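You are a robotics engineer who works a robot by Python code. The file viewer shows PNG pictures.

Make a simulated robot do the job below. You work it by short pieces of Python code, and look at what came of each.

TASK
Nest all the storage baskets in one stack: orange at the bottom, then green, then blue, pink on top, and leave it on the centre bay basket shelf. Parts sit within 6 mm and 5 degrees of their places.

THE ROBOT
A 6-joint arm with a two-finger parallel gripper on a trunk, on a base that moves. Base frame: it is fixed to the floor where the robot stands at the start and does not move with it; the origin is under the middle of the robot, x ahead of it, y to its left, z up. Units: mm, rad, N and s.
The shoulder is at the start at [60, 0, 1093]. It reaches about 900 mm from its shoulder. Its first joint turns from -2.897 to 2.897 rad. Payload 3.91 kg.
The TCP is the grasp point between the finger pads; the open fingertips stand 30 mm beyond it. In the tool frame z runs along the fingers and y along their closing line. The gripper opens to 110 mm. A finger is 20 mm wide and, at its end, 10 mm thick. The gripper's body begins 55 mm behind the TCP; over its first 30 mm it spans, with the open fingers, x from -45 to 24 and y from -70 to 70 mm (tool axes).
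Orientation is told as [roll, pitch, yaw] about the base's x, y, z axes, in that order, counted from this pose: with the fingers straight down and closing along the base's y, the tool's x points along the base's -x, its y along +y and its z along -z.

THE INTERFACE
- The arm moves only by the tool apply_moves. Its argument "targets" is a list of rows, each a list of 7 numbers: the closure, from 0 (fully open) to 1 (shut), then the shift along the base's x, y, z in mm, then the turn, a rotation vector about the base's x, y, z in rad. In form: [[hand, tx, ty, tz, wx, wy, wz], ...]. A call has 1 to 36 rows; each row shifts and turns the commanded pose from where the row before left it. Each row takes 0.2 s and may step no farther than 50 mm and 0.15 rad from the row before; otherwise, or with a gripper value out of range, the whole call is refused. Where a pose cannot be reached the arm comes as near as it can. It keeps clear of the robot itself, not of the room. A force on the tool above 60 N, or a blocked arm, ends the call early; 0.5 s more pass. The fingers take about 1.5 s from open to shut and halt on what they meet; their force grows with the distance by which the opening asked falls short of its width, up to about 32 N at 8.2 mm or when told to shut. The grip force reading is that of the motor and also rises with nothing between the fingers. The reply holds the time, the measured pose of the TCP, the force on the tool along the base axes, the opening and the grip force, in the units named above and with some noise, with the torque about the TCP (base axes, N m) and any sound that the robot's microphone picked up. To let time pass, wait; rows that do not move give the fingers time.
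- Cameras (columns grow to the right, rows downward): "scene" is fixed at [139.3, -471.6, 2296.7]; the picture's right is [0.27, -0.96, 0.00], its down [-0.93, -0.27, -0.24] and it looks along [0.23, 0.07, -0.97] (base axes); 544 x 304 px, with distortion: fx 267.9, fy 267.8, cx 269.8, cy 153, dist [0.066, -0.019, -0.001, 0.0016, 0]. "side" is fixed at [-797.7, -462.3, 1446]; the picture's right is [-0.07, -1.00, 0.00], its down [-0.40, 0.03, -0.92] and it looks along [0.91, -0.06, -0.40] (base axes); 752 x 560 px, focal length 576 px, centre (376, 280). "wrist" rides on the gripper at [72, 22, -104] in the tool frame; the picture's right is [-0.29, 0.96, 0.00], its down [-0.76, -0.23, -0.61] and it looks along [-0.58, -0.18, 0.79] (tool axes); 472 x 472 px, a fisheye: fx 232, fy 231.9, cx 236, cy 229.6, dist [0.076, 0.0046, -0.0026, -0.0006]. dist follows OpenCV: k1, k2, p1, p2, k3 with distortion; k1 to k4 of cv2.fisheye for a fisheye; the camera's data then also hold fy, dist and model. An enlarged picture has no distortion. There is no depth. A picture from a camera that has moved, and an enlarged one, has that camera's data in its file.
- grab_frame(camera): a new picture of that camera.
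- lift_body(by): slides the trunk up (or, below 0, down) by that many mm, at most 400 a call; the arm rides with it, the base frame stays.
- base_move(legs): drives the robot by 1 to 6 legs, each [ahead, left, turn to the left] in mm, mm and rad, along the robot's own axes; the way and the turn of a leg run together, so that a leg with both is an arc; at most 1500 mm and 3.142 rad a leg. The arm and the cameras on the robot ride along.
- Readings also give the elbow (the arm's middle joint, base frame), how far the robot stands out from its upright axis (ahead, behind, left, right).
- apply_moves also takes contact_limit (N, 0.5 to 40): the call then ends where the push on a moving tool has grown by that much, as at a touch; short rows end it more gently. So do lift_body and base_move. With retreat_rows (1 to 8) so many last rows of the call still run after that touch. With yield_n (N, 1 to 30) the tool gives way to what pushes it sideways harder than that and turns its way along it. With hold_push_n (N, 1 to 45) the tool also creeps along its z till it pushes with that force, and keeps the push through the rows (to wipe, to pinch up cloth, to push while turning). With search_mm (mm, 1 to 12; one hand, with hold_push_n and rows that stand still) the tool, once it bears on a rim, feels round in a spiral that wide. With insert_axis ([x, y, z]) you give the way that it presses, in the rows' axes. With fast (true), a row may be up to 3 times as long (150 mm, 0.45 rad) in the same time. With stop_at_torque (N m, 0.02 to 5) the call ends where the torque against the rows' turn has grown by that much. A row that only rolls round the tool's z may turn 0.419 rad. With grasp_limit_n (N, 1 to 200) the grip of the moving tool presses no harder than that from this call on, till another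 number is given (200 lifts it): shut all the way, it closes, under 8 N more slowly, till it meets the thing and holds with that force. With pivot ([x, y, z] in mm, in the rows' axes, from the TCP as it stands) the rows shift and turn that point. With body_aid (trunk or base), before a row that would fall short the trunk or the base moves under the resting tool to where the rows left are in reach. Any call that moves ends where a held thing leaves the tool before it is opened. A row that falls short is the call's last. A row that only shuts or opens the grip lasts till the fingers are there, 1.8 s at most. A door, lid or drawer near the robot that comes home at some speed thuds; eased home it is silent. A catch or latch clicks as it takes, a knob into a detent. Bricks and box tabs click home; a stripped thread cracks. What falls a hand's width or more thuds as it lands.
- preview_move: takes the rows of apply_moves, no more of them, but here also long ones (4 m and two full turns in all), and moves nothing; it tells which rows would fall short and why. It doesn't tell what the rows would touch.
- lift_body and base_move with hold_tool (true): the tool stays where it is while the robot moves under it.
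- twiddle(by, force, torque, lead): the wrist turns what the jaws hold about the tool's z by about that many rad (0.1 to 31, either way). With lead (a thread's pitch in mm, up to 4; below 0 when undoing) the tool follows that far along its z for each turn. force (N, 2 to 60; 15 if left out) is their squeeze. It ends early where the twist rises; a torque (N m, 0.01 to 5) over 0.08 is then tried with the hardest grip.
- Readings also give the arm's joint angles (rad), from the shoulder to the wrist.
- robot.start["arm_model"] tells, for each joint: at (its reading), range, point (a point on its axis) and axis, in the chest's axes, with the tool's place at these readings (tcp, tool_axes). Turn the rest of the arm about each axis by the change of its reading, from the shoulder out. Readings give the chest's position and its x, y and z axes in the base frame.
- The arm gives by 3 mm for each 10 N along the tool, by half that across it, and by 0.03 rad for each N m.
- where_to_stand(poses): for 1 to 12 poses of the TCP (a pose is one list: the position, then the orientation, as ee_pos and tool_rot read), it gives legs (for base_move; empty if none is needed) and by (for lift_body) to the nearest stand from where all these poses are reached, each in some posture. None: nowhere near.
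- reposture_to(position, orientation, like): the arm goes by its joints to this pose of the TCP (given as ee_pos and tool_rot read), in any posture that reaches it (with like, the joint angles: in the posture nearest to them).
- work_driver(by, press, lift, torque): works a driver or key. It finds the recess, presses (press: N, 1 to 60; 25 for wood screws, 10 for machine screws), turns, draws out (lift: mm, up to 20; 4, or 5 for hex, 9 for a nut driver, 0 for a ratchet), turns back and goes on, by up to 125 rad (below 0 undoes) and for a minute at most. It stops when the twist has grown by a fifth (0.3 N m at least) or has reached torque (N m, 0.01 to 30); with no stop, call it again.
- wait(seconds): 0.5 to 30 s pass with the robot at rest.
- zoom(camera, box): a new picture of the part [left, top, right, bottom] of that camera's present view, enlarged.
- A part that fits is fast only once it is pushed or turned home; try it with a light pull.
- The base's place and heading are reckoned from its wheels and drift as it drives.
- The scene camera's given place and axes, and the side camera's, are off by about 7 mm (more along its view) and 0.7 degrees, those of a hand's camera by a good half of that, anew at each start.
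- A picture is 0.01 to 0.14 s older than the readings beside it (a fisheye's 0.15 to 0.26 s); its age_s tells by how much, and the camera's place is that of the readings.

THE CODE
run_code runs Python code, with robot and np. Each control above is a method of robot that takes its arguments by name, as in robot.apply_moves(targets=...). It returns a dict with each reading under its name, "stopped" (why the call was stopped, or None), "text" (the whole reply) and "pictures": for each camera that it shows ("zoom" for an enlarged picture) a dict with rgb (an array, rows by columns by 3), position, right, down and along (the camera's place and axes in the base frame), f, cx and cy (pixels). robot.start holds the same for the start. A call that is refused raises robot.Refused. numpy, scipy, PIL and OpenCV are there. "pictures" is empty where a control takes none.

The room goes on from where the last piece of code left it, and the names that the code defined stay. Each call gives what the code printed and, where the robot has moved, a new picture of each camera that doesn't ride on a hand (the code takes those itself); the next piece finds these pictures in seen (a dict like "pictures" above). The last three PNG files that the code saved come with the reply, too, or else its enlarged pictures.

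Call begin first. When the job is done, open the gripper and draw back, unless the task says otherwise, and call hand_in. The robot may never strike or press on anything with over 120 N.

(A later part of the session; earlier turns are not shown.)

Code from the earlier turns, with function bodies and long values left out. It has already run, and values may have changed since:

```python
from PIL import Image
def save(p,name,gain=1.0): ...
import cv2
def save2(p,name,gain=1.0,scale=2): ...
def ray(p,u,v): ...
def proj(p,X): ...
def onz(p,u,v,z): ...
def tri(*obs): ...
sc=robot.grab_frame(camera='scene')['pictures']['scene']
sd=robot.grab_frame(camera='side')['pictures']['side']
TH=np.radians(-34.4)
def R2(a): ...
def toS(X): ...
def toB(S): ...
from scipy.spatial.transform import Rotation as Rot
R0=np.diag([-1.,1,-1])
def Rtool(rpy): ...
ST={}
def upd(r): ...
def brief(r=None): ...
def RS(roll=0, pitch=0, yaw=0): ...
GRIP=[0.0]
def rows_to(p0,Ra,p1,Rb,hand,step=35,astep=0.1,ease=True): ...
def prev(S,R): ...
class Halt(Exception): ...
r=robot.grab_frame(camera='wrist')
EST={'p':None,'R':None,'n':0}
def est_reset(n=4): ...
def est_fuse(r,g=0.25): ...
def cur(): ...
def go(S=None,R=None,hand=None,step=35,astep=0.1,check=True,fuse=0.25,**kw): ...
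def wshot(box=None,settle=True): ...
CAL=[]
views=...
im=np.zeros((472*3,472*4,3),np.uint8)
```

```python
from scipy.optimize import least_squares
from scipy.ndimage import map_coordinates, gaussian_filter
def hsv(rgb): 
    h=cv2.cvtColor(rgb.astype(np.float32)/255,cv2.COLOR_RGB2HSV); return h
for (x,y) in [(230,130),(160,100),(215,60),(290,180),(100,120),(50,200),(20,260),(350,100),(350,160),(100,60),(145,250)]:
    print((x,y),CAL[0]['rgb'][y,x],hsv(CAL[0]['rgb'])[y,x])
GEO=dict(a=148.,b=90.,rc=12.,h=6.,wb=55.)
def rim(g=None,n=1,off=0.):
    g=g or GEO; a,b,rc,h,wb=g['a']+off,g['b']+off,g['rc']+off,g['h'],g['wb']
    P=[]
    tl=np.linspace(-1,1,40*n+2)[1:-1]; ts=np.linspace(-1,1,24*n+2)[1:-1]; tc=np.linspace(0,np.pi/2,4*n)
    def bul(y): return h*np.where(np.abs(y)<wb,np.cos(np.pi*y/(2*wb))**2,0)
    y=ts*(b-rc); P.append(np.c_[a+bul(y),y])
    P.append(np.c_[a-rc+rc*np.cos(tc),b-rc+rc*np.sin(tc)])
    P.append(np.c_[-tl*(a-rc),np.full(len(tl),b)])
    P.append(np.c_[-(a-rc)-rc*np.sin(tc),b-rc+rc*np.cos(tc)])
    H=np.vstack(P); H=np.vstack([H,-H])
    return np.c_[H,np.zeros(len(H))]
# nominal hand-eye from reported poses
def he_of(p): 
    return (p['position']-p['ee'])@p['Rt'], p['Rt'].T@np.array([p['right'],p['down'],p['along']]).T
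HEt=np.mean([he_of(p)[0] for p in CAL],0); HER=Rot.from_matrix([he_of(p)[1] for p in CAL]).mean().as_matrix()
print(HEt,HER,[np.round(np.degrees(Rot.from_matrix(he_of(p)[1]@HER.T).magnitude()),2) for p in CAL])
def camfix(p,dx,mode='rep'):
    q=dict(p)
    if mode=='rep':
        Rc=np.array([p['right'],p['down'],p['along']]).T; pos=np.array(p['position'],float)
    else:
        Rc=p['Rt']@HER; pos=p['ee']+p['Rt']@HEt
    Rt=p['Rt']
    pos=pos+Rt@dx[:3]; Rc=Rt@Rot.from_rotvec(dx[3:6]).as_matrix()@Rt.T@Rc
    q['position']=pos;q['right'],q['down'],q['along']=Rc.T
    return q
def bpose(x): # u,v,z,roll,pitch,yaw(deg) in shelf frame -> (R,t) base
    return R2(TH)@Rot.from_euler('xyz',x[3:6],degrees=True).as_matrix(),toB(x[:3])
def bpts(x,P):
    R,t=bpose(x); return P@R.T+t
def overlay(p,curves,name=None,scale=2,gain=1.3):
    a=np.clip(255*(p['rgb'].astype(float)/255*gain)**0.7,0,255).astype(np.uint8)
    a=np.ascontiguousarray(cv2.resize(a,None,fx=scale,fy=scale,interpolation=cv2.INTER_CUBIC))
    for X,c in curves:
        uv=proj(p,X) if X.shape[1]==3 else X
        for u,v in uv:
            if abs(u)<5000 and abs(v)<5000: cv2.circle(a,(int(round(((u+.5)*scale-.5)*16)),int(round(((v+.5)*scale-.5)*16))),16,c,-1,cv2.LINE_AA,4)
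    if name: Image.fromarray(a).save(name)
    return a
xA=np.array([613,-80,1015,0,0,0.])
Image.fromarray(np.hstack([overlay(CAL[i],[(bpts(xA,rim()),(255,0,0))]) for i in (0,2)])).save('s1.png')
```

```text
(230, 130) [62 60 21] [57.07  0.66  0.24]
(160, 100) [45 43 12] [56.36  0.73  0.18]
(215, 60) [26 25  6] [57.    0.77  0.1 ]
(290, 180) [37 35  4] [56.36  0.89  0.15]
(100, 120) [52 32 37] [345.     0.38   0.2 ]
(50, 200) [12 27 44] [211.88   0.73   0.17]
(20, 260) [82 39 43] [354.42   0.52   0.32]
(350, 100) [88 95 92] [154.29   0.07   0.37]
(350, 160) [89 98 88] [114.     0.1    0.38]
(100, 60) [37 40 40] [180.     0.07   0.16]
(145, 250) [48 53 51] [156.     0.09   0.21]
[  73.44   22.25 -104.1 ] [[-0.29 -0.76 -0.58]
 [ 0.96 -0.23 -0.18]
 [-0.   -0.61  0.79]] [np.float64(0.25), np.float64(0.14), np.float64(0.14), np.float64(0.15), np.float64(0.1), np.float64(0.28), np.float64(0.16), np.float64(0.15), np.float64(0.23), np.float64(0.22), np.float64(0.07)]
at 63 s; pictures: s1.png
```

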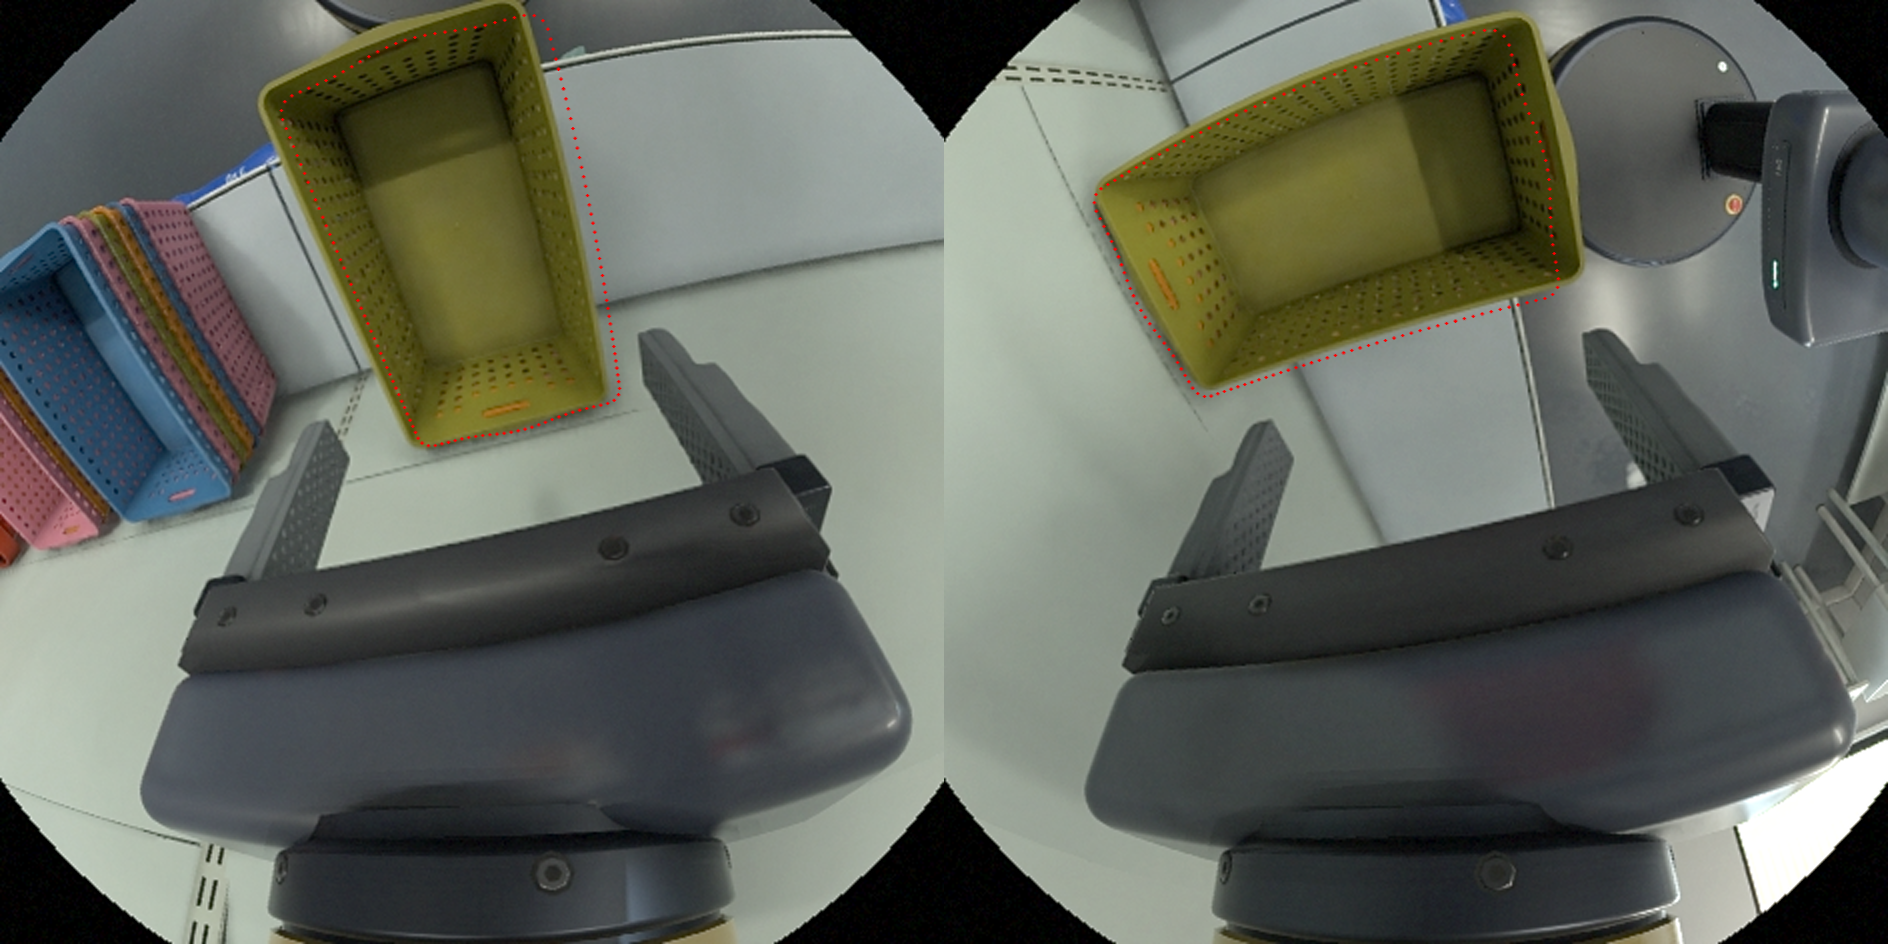

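```python
HUE={'G':(57,17,0.42),'O':(29,12,0.55),'B':(208,25,0.40),'P':(350,25,0.26)}
def cmask(rgb,c):
    h=hsv(cv2.GaussianBlur(rgb,(0,0),0.6)); h0,dh,s0=HUE[c]
    d=np.abs((h[...,0]-h0+180)%360-180)
    return (d<dh)&(h[...,1]>s0)&(h[...,2]>0.04)
def fillm(m,k=5):
    m=cv2.morphologyEx(m.astype(np.uint8),cv2.MORPH_OPEN,np.ones((2,2),np.uint8),anchor=(0,0)) if False else m.astype(np.uint8)
    return cv2.morphologyEx(m,cv2.MORPH_CLOSE,cv2.getStructuringElement(cv2.MORPH_ELLIPSE,(k,k)))
def handmask(w=110):
    m=np.zeros((472,472),np.uint8)
    body=np.array([[0,944],[130,800],[170,670],[185,600],[205,568],[320,560],[700,478],[780,448],[820,450],[842,490],[842,560],[930,720],[944,944]])/2
    cv2.fillPoly(m,[body.astype(np.int32)],1)
    yy,xx=np.mgrid[:472,:472]; m[np.hypot(xx-236,yy-229.6)>268]=1
    pc=dict(CAL[0]); pc['position']=HEt+DX[:3]; pc['right'],pc['down'],pc['along']=(Rot.from_rotvec(DX[3:6]).as_matrix()@HER).T
    for s in (-1,1):
        for z0,z1,t in ((-56,10,19),(5,31,12)):
            P=np.array([[x,s*(w/2+y),z] for x in (-12,12) for y in (-1.5,t) for z in np.linspace(z0,z1,5)])
            cv2.fillConvexPoly(m,cv2.convexHull(np.round(proj(pc,P)).astype(np.int32)),1)
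    return cv2.dilate(m,np.ones((3,3),np.uint8))
DX=np.zeros(6)
def edges(p,X,col,rng,occ=None,fill=5):
    # X closed/open 3D curve points with outward-neighbour Xo; returns idx, measured uv, normals
    X,Xo,Xt=X
    key=('m',col,fill)
    if key not in p: p[key]=fillm(cmask(p['rgb'],col),fill).astype(np.float32)
    m=p[key]; uv=proj(p,X); t=proj(p,Xt)-uv; t/=np.linalg.norm(t,axis=1)[:,None]+1e-9
    n=np.c_[t[:,1],-t[:,0]]; s=np.sign(((proj(p,Xo)-uv)*n).sum(1)); n*=s[:,None]
    H,W=m.shape; ss=np.arange(-rng-3,rng+3.01,0.5)
    L=uv[:,None,:]+ss[None,:,None]*n[:,None,:]
    M=map_coordinates(m,[L[...,1],L[...,0]],order=1,cval=0)
    bad=(L[...,0]<1)|(L[...,0]>W-2)|(L[...,1]<1)|(L[...,1]>H-2)
    if occ is not None: bad|=map_coordinates(occ,[L[...,1],L[...,0]],order=0,cval=1)>0
    if 'f32' not in p: p['f32']=p['rgb'].astype(np.float32)
    idx=[];out=[]
    for i in range(len(uv)):
        k=np.where((M[i,:-1]>=.5)&(M[i,1:]<.5))[0]
        k=[j for j in k if 6<=j<len(ss)-7 and not bad[i,j-5:j+7].any() and M[i,j-4:j+1].mean()>.7 and M[i,j+1:j+6].mean()<.3]
        if not k: continue
        j=min(k,key=lambda j:abs(ss[j]))
        s2=ss[j]+.25+np.arange(-2.5,2.51,0.25)
        Q=uv[i]+s2[:,None]*n[i]
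        C=np.stack([np.mean([map_coordinates(p['f32'][...,c],[Q[:,1]+dt*t[i,1],Q[:,0]+dt*t[i,0]],order=1) for dt in(-1,0,1)],0) for c in range(3)],1)
        a=C[:3].mean(0);b=C[-3:].mean(0);d=b-a
        if np.linalg.norm(d)<6: continue
        f=np.clip((C-a)@d/(d@d),0,1)
        kk=np.where((f[:-1]<.5)&(f[1:]>=.5))[0]
        if len(kk)==0: continue
        kk=kk[np.argmin(abs(kk-10))]; s0=s2[kk]+0.25*(.5-f[kk])/(f[kk+1]-f[kk])
        idx.append(i); out.append(uv[i]+s0*n[i])
    idx=np.array(idx,int)
    return idx,np.array(out).reshape(-1,2),n[idx]
def rim3(x,g=None):
    P=rim(g); Po=rim(g,off=1.); T=np.roll(P,-1,0)-np.roll(P,1,0); T/=np.linalg.norm(T,axis=1)[:,None]
    return bpts(x,P),bpts(x,Po),bpts(x,P+T)
def calib(mode):
    v=np.r_[600,-90,1015,0,0,0, 0,0,0,0,0,0, 148,90,12,6,55.]
    def unp(v): return v[:6],np.r_[v[6:9],np.radians(v[9:12])],dict(zip(['a','b','rc','h','wb'],v[12:]))
    occ=handmask(110)
    for rng in (16,8,4,2.5):
        x,dx,g=unp(v); E=[]
        for p in CAL:
            q=camfix(p,dx,mode); E.append(edges(q,rim3(x,g),'G',rng,occ))
        def res(v,split=False):
            x,dx,g=unp(v); X=bpts(x,rim(g)); o=[]
            for p,(i,m,n) in zip(CAL,E): o.append(((proj(camfix(p,dx,mode),X[i])-m)*n).sum(1))
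            if split: return o
            return np.concatenate(o+[v[6:9]/4*3,v[9:12]/.4*3])
        v=least_squares(res,v,loss='soft_l1',f_scale=0.6).x
    print(mode,v,[round(float(np.sqrt(np.mean(o**2))),2) for o in res(v,True)])
    return unp(v)
for mode in ('rep','est'): 
    globals()['C_'+mode]=calib(mode)
x,dx,g=C_rep
Image.fromarray(np.hstack([overlay(camfix(CAL[i],dx),[(bpts(x,rim(g)),(255,0,0))]) for i in (0,5)])).save('s1.png')
```

```text
rep [ 604.23  -91.9  1020.38   -0.41    0.4    -0.58    8.05   -0.18   -7.08   -0.04   -0.68    0.94  158.71   91.41   17.49    5.07   52.69] [0.75, 0.53, 0.81, 0.78, 0.6, 1.2, 0.53, 0.57, 0.91, 1.0, 1.33]
est [ 604.84  -92.41 1021.92   -0.13    0.4    -0.01    6.61   -2.1    -3.47   -0.09   -0.67    0.37  155.88   89.93   16.66    5.11   52.19] [0.63, 0.42, 0.56, 0.73, 0.53, 1.25, 0.55, 0.48, 0.67, 0.68, 0.54]
at 63 s; pictures: s1.png
```

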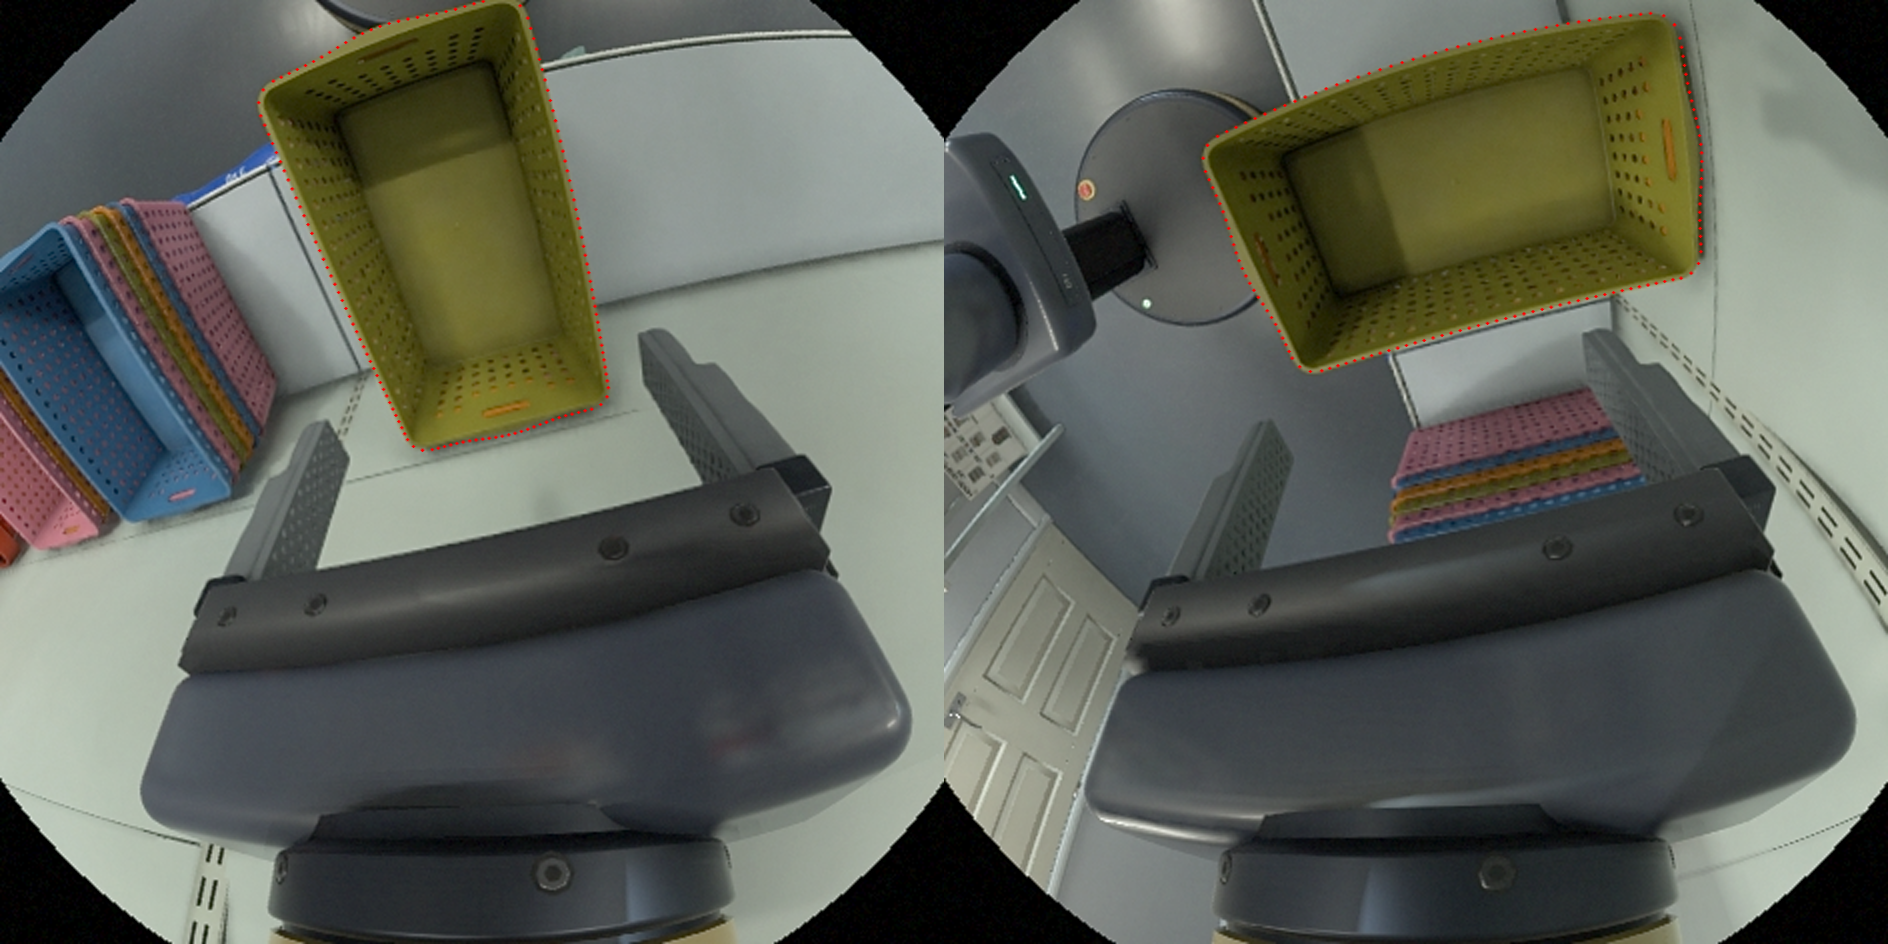

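```python
xA,DX,GEO=C_est
def grip(h,n=1,**kw):
    GRIP[0]=h
    r=upd(robot.apply_moves(targets=[[float(h),0,0,0,0,0,0]]*n,**kw)); return r
def toolcam(p,dx=None):
    q=dict(p); q['ee']=np.zeros(3); q['Rt']=np.eye(3); return camfix(q,DX if dx is None else dx,'est')
def fingers(w):
    return np.array([[x,s*w/2,z] for s in(-1,1) for x in (-10,10) for z in np.arange(-50,31,4)]+[[x,s*w/2,30] for s in(-1,1) for x in range(-10,11,2)],float)
pa=wshot()
r=grip(0.75); brief(); pb=wshot()
r=grip(1.0); brief(); pc_=wshot()
ims=[overlay(toolcam(p),[(fingers(p['w']),(255,0,0))],scale=4)[560:1250,400:1660] for p in (pa,pb,pc_)]
Image.fromarray(np.vstack(ims)).save('s1.png')
r=robot.zoom(camera='side',box=[260,130,360,215]); save2(r['pictures']['zoom'],'z1.png',1.5,1)
```

```text
t 64.5 S [ 599.68  -81.08 1129.5 ] rot [0.0, 0.004, -0.597] F [0.6, -0.6, 0.1] T [0.01, -0.02, -0.03] w 27.6 gf 0.1 stop None
t 65.8 S [ 600.81  -80.43 1129.1 ] rot [0.0, 0.004, -0.597] F [0.1, 0.5, 0.8] T [0.0, -0.01, 0.05] w 0.2 gf 25.1 stop None
at 66 s; pictures: scene, side, z1.png
```

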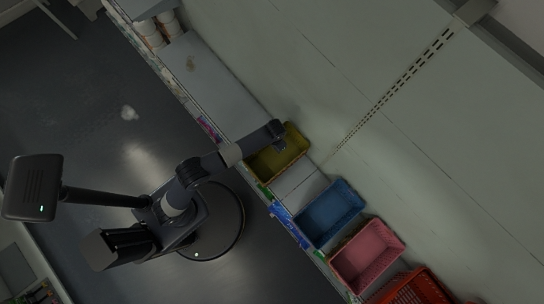

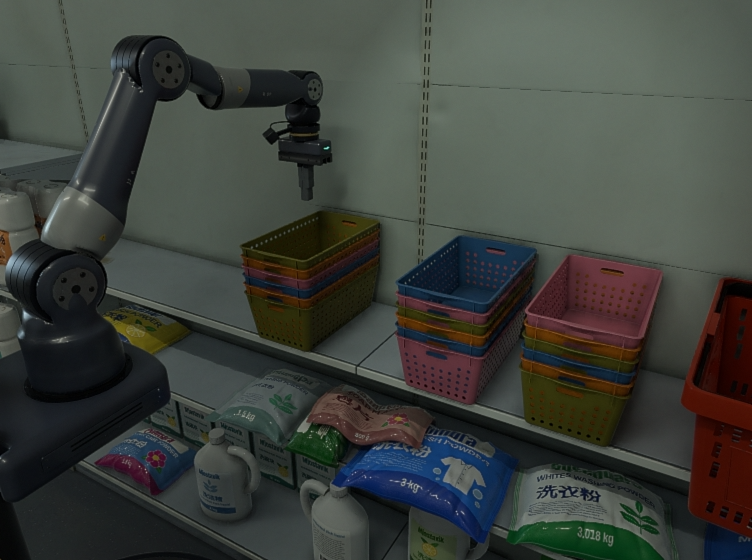

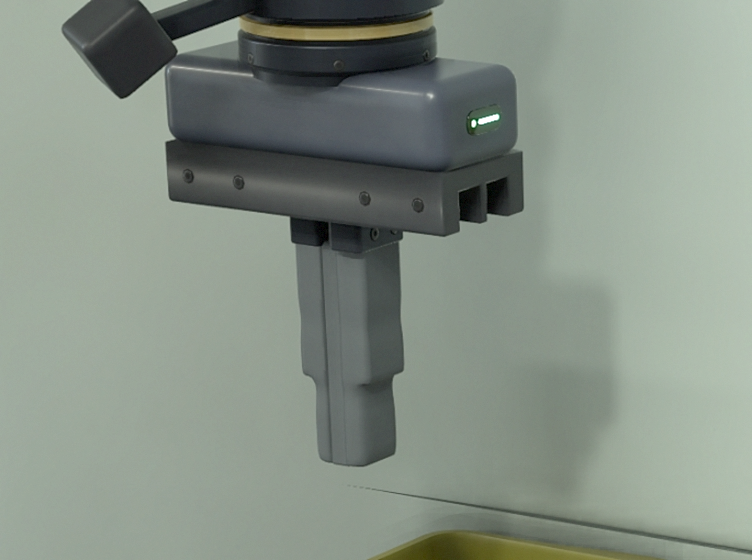

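View /workdir/runs/start0/s1.png

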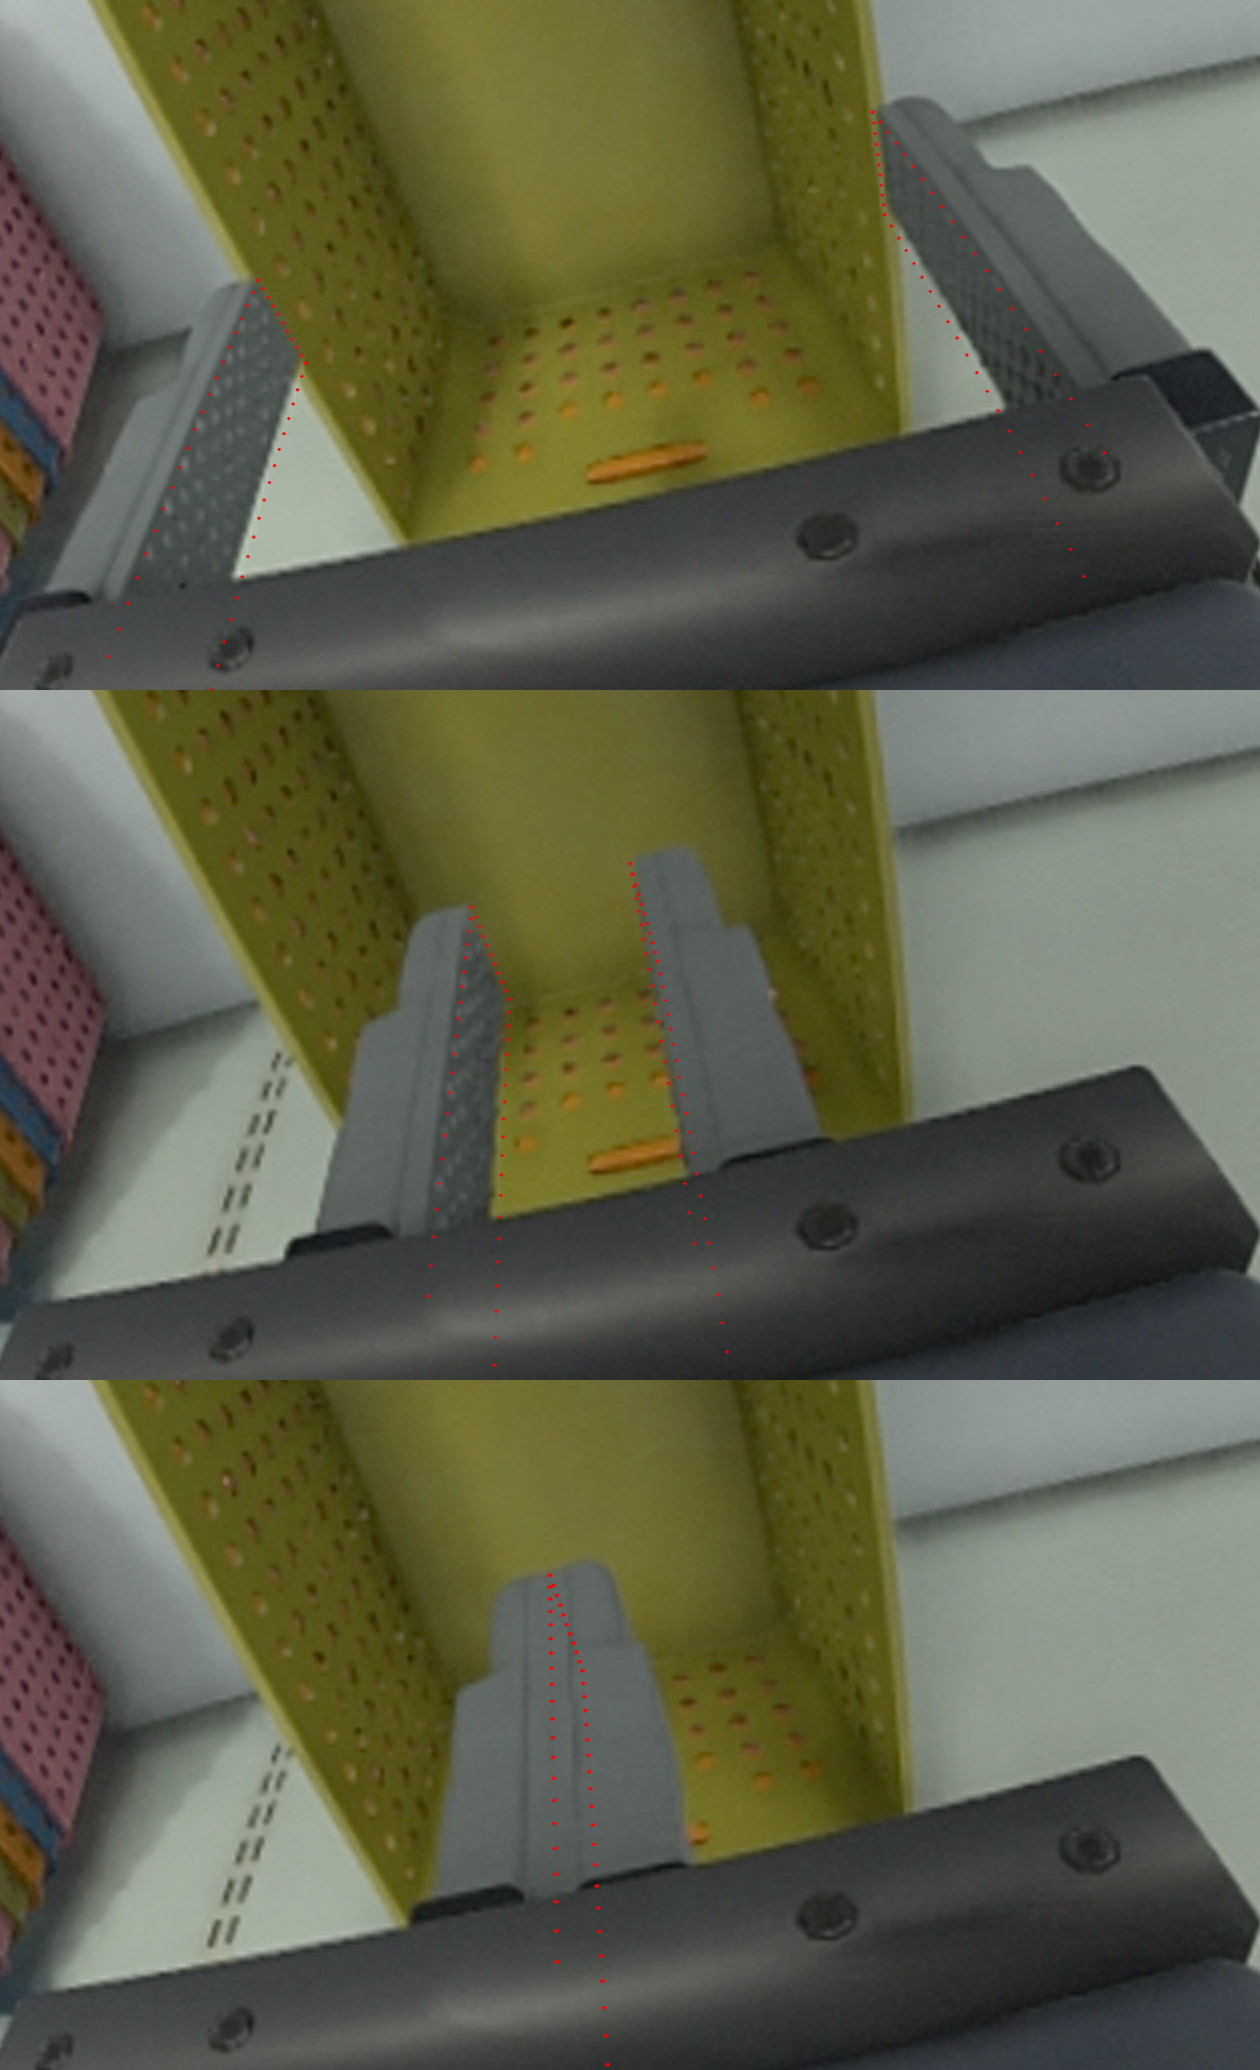

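```python
grip(0.75)
def W(p): return camfix(p,DX,'est')
go([560,150,1150],RS(0,0,0))
go([600,160,1020],RS(0,0,-60)); p1=wshot(); p1z=wshot([100,0,400,300])
def rrect(a,b,rc,z,n=1):
    P=rim(dict(a=a,b=b,rc=rc,h=0,wb=50),n); P[:,2]=z; return P
cs=[(bpts(xA,rim()+[0,0,-22*k]),(255,0,0)) for k in range(6)]+[(bpts(xA,rrect(135,70,14,-230)),(0,255,255))]
def camfixz(p):
    # zoomed picture: keep its own rotation relative to the reported wrist camera
    return W(p)
print({k:(v if k not in('rgb',) else v.shape) for k,v in p1z.items()})
overlay(W(p1),cs,'s1.png',scale=3)
overlay(W(p1z),cs,'s2.png',scale=3)
```

```text
{'position': array([ 613. , -135.7, 1125. ]), 'right': array([ 0.93, -0.36, -0.  ]), 'down': array([-0.29, -0.74,  0.61]), 'along': array([-0.22, -0.56, -0.79]), 'f': 226.7, 'cx': 205.5, 'cy': 381.7, 'age_s': 0.19, 'rgb': (472, 472, 3), 'ee': array([ 585.48, -207.  , 1019.87]), 'Rt': array([[ 0.08,  1.  , -0.  ],
       [ 1.  , -0.08,  0.  ],
       [ 0.  , -0.  , -1.  ]]), 'w': 28.1}
at 74 s; pictures: scene, side, s1.png, s2.png
```

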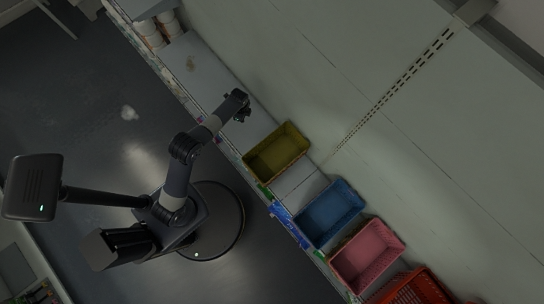

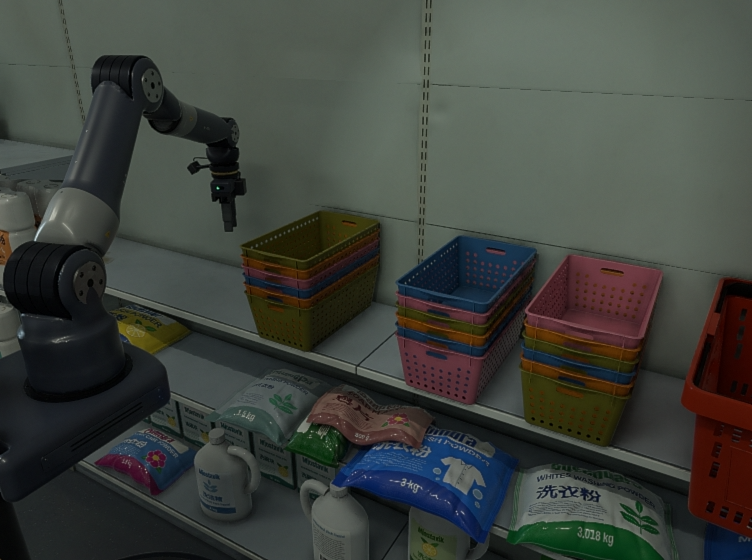

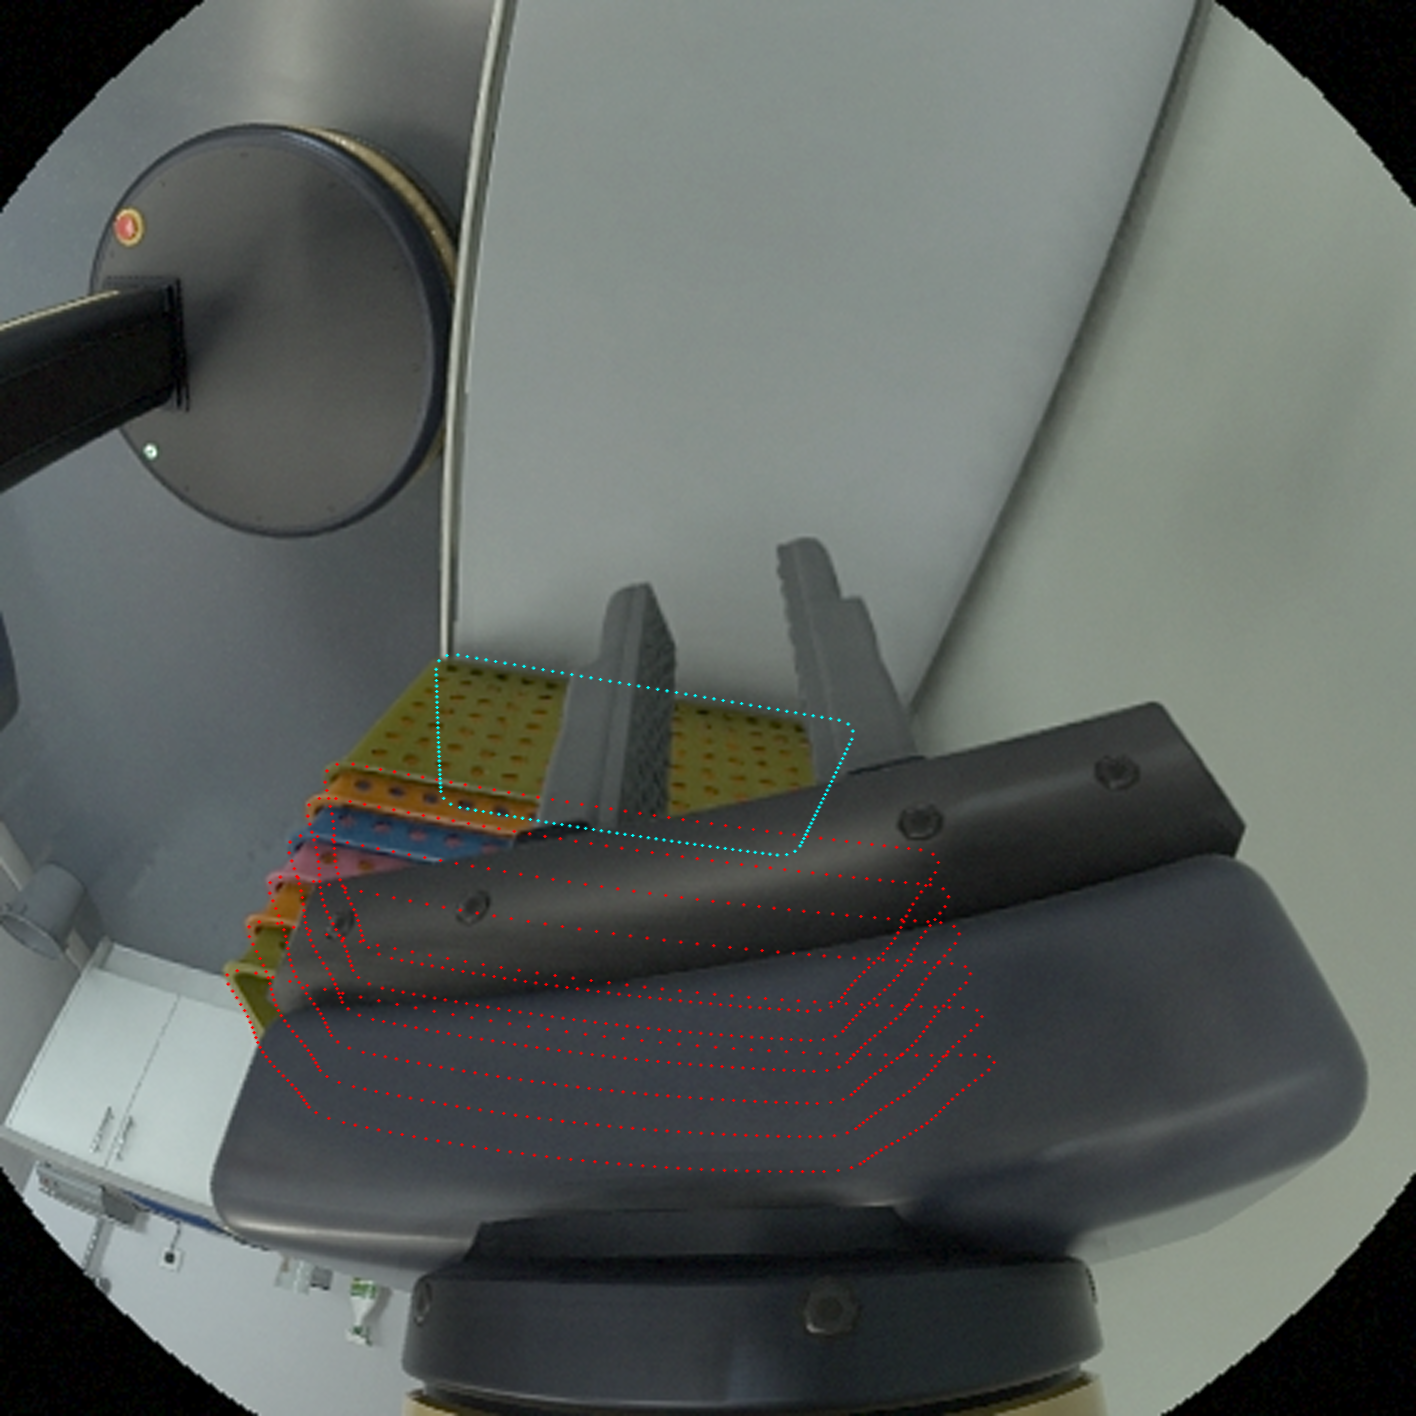

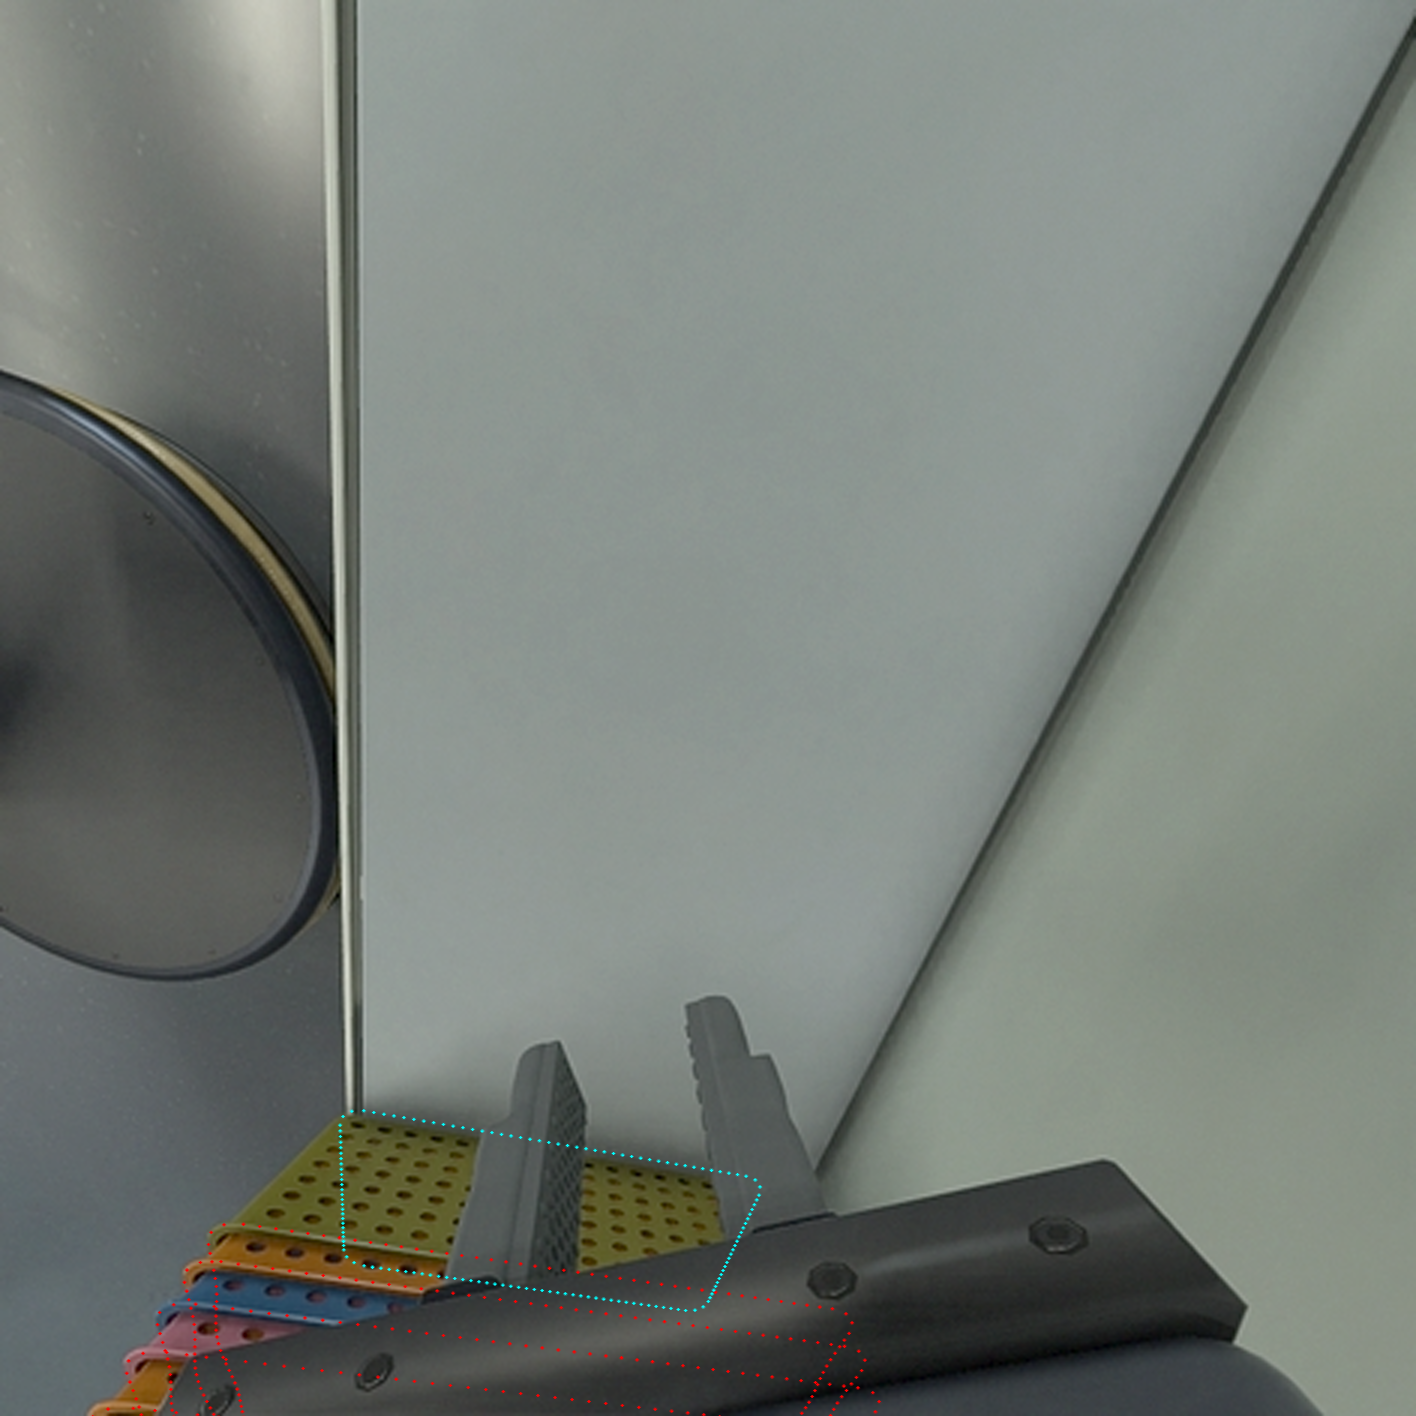

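```python
def probe(S,R,dz,lim=2.0,step=1.5):
    go(S,R); z0=toS(EST['p'])[2]
    n=int(np.ceil(dz/step))
    r=upd(robot.apply_moves(targets=[[GRIP[0],0,0,-step,0,0,0]]*n,contact_limit=lim))
    print(r['text']); est_reset(1); return r
grip(1.0)
go([600,220,1000],RS(0,0,0))
r=probe([600,220,845],RS(0,0,0),35); brief(r)
go([600,220,1100],RS(0,0,0)); 
go([605,-5,1100],RS(0,0,0))
r=probe([605,-5,1065],RS(0,0,0),24); brief(r)
go([605,-5,1100],RS(0,0,0)); brief()
```

```text
time: 82.6
ee_pos: [619.4, -157.5, 828.8]
tool_rot: [0.0, -0.006, -0.598]
force: [-0.1, 0.3, -0.9]
torque: [0.02, 0.03, -0.03]
width: 0.0
gripper_force: 24.9
joint angles: [-0.387, 1.185, 0.0, 1.012, -0.002, 0.937, 0.386]
elbow: [369.1, -101.9, 1258.2]
joints allow a turn about the tool's z of: [2.618, -3.316]
trunk travel left (down, up): [-533.0, 57.0]
robot x, y, heading: [1.9, -0.9, -0.6]
stands out: [654.0, 296.0, 296.0, 296.0]
chest position: [2.6, -0.6, 1093.9]
chest axes: [[0.8247, -0.5655, -0.0011], [0.5655, 0.8247, -0.001], [0.0015, 0.0002, 1.0]]
stopped in row 13: the force on the tool changed by as much as was asked; the commanded pose now lies on the row's line, as far along as the tool got
t 82.6 S [600.06 219.99 828.8 ] rot [0.0, -0.006, -0.598] F [-0.1, 0.3, -0.9] T [0.02, 0.03, -0.03] w 0.0 gf 24.9 stop stopped in row 13: the force on the tool changed by as much as was asked; the commanded pose now lies on the row's line, as far along as the tool got
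time: 91.7
ee_pos: [496.3, -345.6, 1054.4]
tool_rot: [0.003, 0.005, -0.605]
force: [0.5, -1.3, 0.0]
torque: [0.02, 0.0, 0.0]
width: 0.0
gripper_force: 24.7
joint angles: [0.01, 0.761, 0.0, 1.077, 0.003, 1.309, -0.01]
elbow: [233.6, -164.1, 1376.3]
joints allow a turn about the tool's z of: [2.967, -2.967]
trunk travel left (down, up): [-533.0, 57.0]
robot x, y, heading: [1.9, -0.9, -0.6]
stands out: [651.0, 296.0, 296.0, 296.0]
chest position: [2.1, -1.0, 1093.9]
chest axes: [[0.8247, -0.5655, -0.001], [0.5655, 0.8247, -0.0004], [0.0011, -0.0002, 1.0]]
stopped in row 10: the force on the tool changed by as much as was asked; the commanded pose now lies on the row's line, as far along as the tool got
t 91.7 S [ 604.76   -4.77 1054.4 ] rot [0.003, 0.005, -0.605] F [0.5, -1.3, 0.0] T [0.02, 0.0, 0.0] w 0.0 gf 24.7 stop stopped in row 10: the force on the tool changed by as much as was asked; the commanded pose now lies on the row's line, as far along as the tool got
t 93.4 S [ 605.06   -6.62 1099.  ] rot [-0.004, -0.002, -0.603] F [0.7, 0.5, -0.7] T [0.03, -0.04, 0.0] w 0.0 gf 25.3 stop None
at 93 s; pictures: scene, side
```

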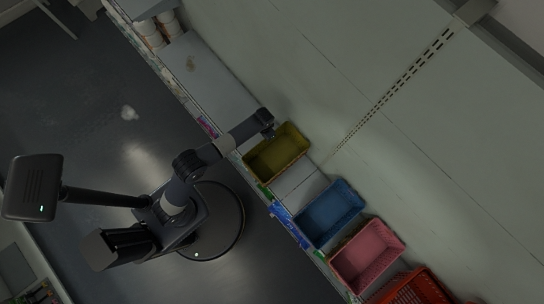

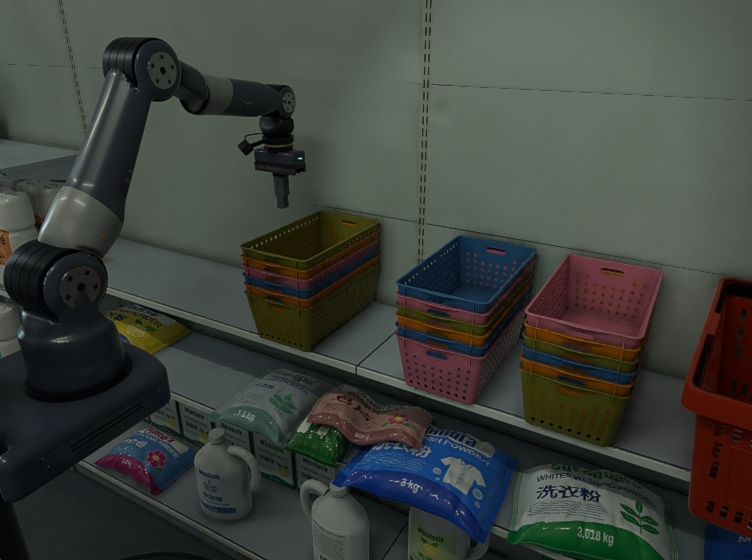

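```python
def zoomS(cam,X,half,name=None,scale=1,gain=1.5):
    p0=sd if cam=='side' else sc
    uv=proj(p0,toB(X))[0]; H,Wd=p0['rgb'].shape[:2]
    hw=half*Wd/H
    box=[max(0,uv[0]-hw),max(0,uv[1]-half),min(Wd,uv[0]+hw),min(H,uv[1]+half)]
    p=robot.zoom(camera=cam,box=[float(round(b)) for b in box])['pictures']['zoom']
    if name: save2(p,name,gain,scale)
    return p
def Rx(d): return Rot.from_euler('x',d,degrees=True).as_matrix()
def grasp_pose(x,tilt=8,depth=15,side=1,du=0,inset=3.0):
    # x basket rim pose in shelf frame; side=+1 left wall; returns TCP S, R
    Rb=Rot.from_euler('z',x[5],degrees=True).as_matrix()
    Rl=Rx(-side*tilt); zt=Rl@np.array([0,0,-1.])
    pt=np.array([du,side*(GEO['b']-inset),1.0])   # rim top, mid thickness
    tcp=pt+zt*(depth-30)
    return np.array(x[:3])+Rb@tcp, R2(TH)@Rb@Rl@R0
grip(0.76)
S,R=grasp_pose(xA); print(S)
go(S+[0,4,40],R)
r=go(S,R,step=5,contact_limit=4); brief(r)
p=wshot(); save2(p,'s1.png',1.2,2)
zoomS('side',[560,-40,1010],60,'s2.png',1)
```

```text
[ 604.86   -3.39 1037.77]
t 98.0 S [ 605.82   -2.95 1035.9 ] rot [-0.138, 0.0, -0.596] F [-0.8, 0.2, -0.2] T [0.06, -0.01, 0.03] w 26.1 gf 0.1 stop None
at 99 s; pictures: scene, side, s1.png, s2.png
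```

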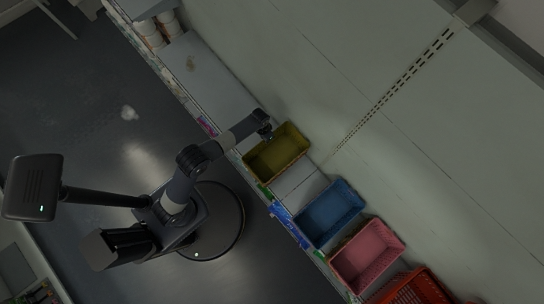

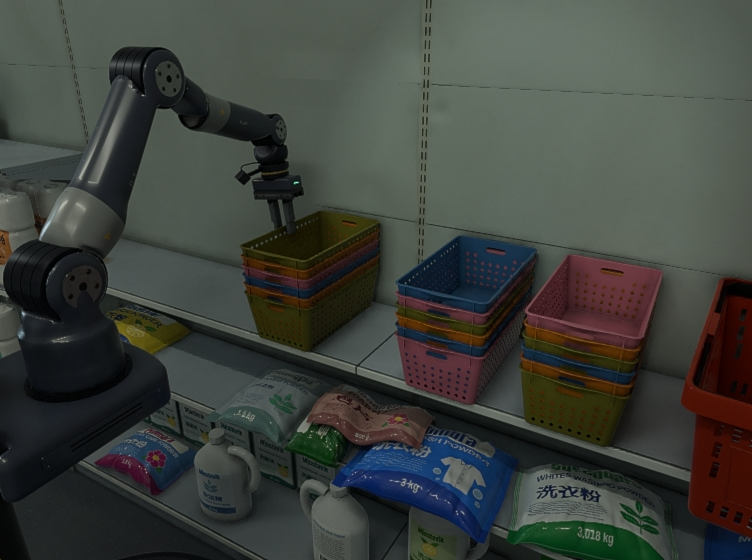

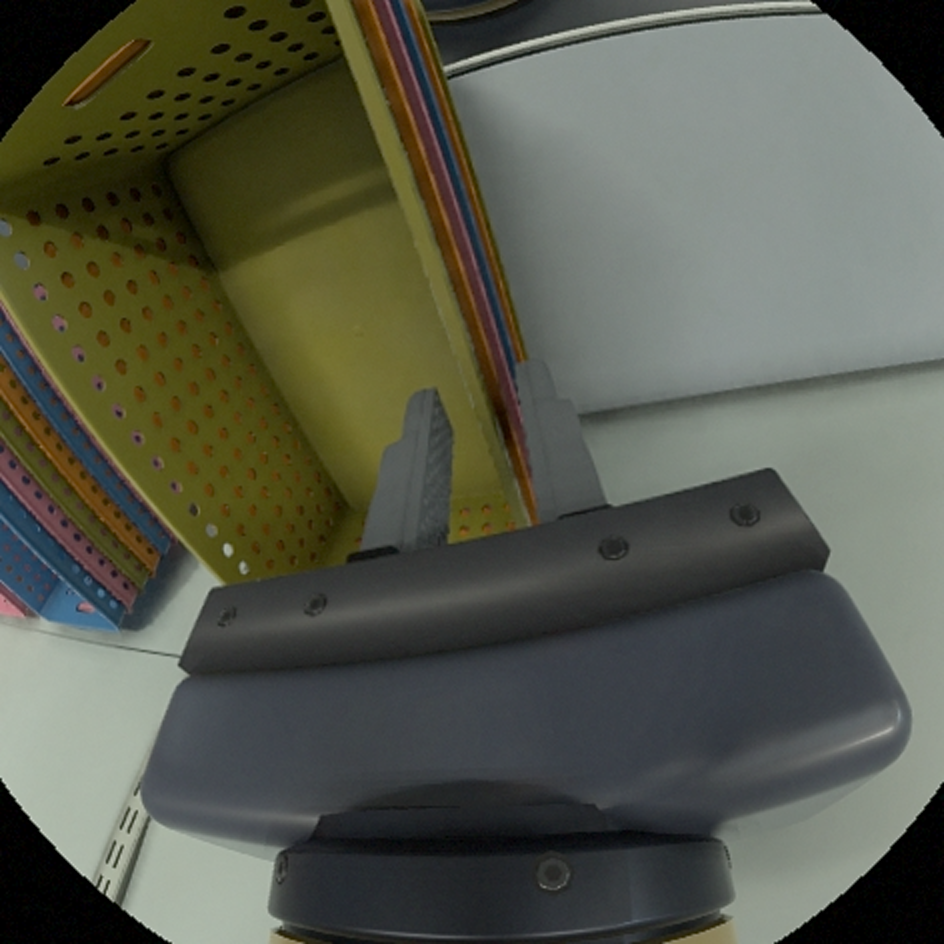

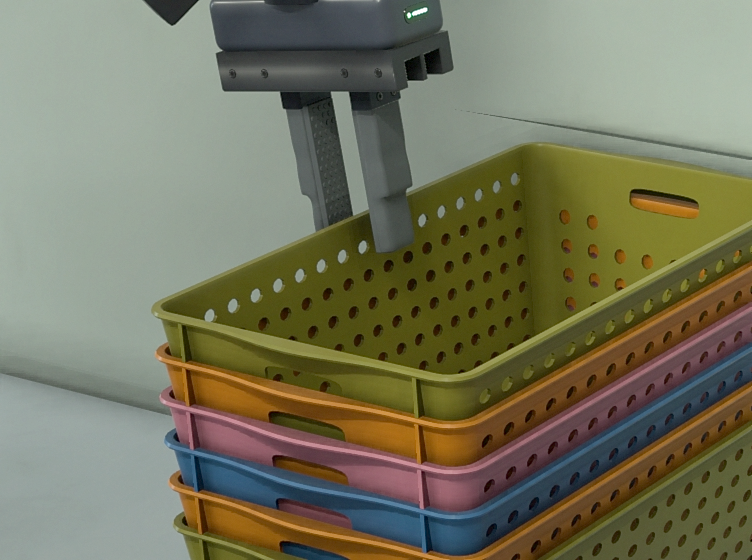

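```python
def force(n=1.0):
    r=upd(robot.wait(seconds=n)); return np.array(r['force'])@R2(TH),np.array(r['torque'])@R2(TH)
print('F0',force())
grip(0.9); r=grip(1.0); brief(r); print(force())
pg=wshot()
go(S+[0,0,25],R,step=5); brief(); print(force(2))
p=wshot(); 
Image.fromarray(np.hstack([overlay(W(q),[]) for q in (pg,p)])).save('s1.png')
zoomS('side',[560,-70,1010],70,'s2.png',1)
```

```text
F0 (array([ 0.09, -0.3 ,  0.9 ]), array([-0.02, -0.01, -0.01]))
t 100.7 S [ 606.33   -2.11 1037.6 ] rot [-0.138, 0.003, -0.605] F [-1.3, 0.9, -0.5] T [0.02, -0.01, 0.01] w 4.9 gf 32.0 stop None
(array([0.05, 0.28, 0.5 ]), array([ 0.02, -0.02,  0.06]))
t 104.2 S [ 605.11   -4.04 1064.6 ] rot [-0.139, -0.003, -0.602] F [-0.8, -0.1, -0.8] T [0.12, -0.09, 0.01] w 4.8 gf 31.8 stop None
(array([-0.13, -0.33, -1.5 ]), array([0.13, 0.02, 0.04]))
at 107 s; pictures: scene, side, s1.png, s2.png
```

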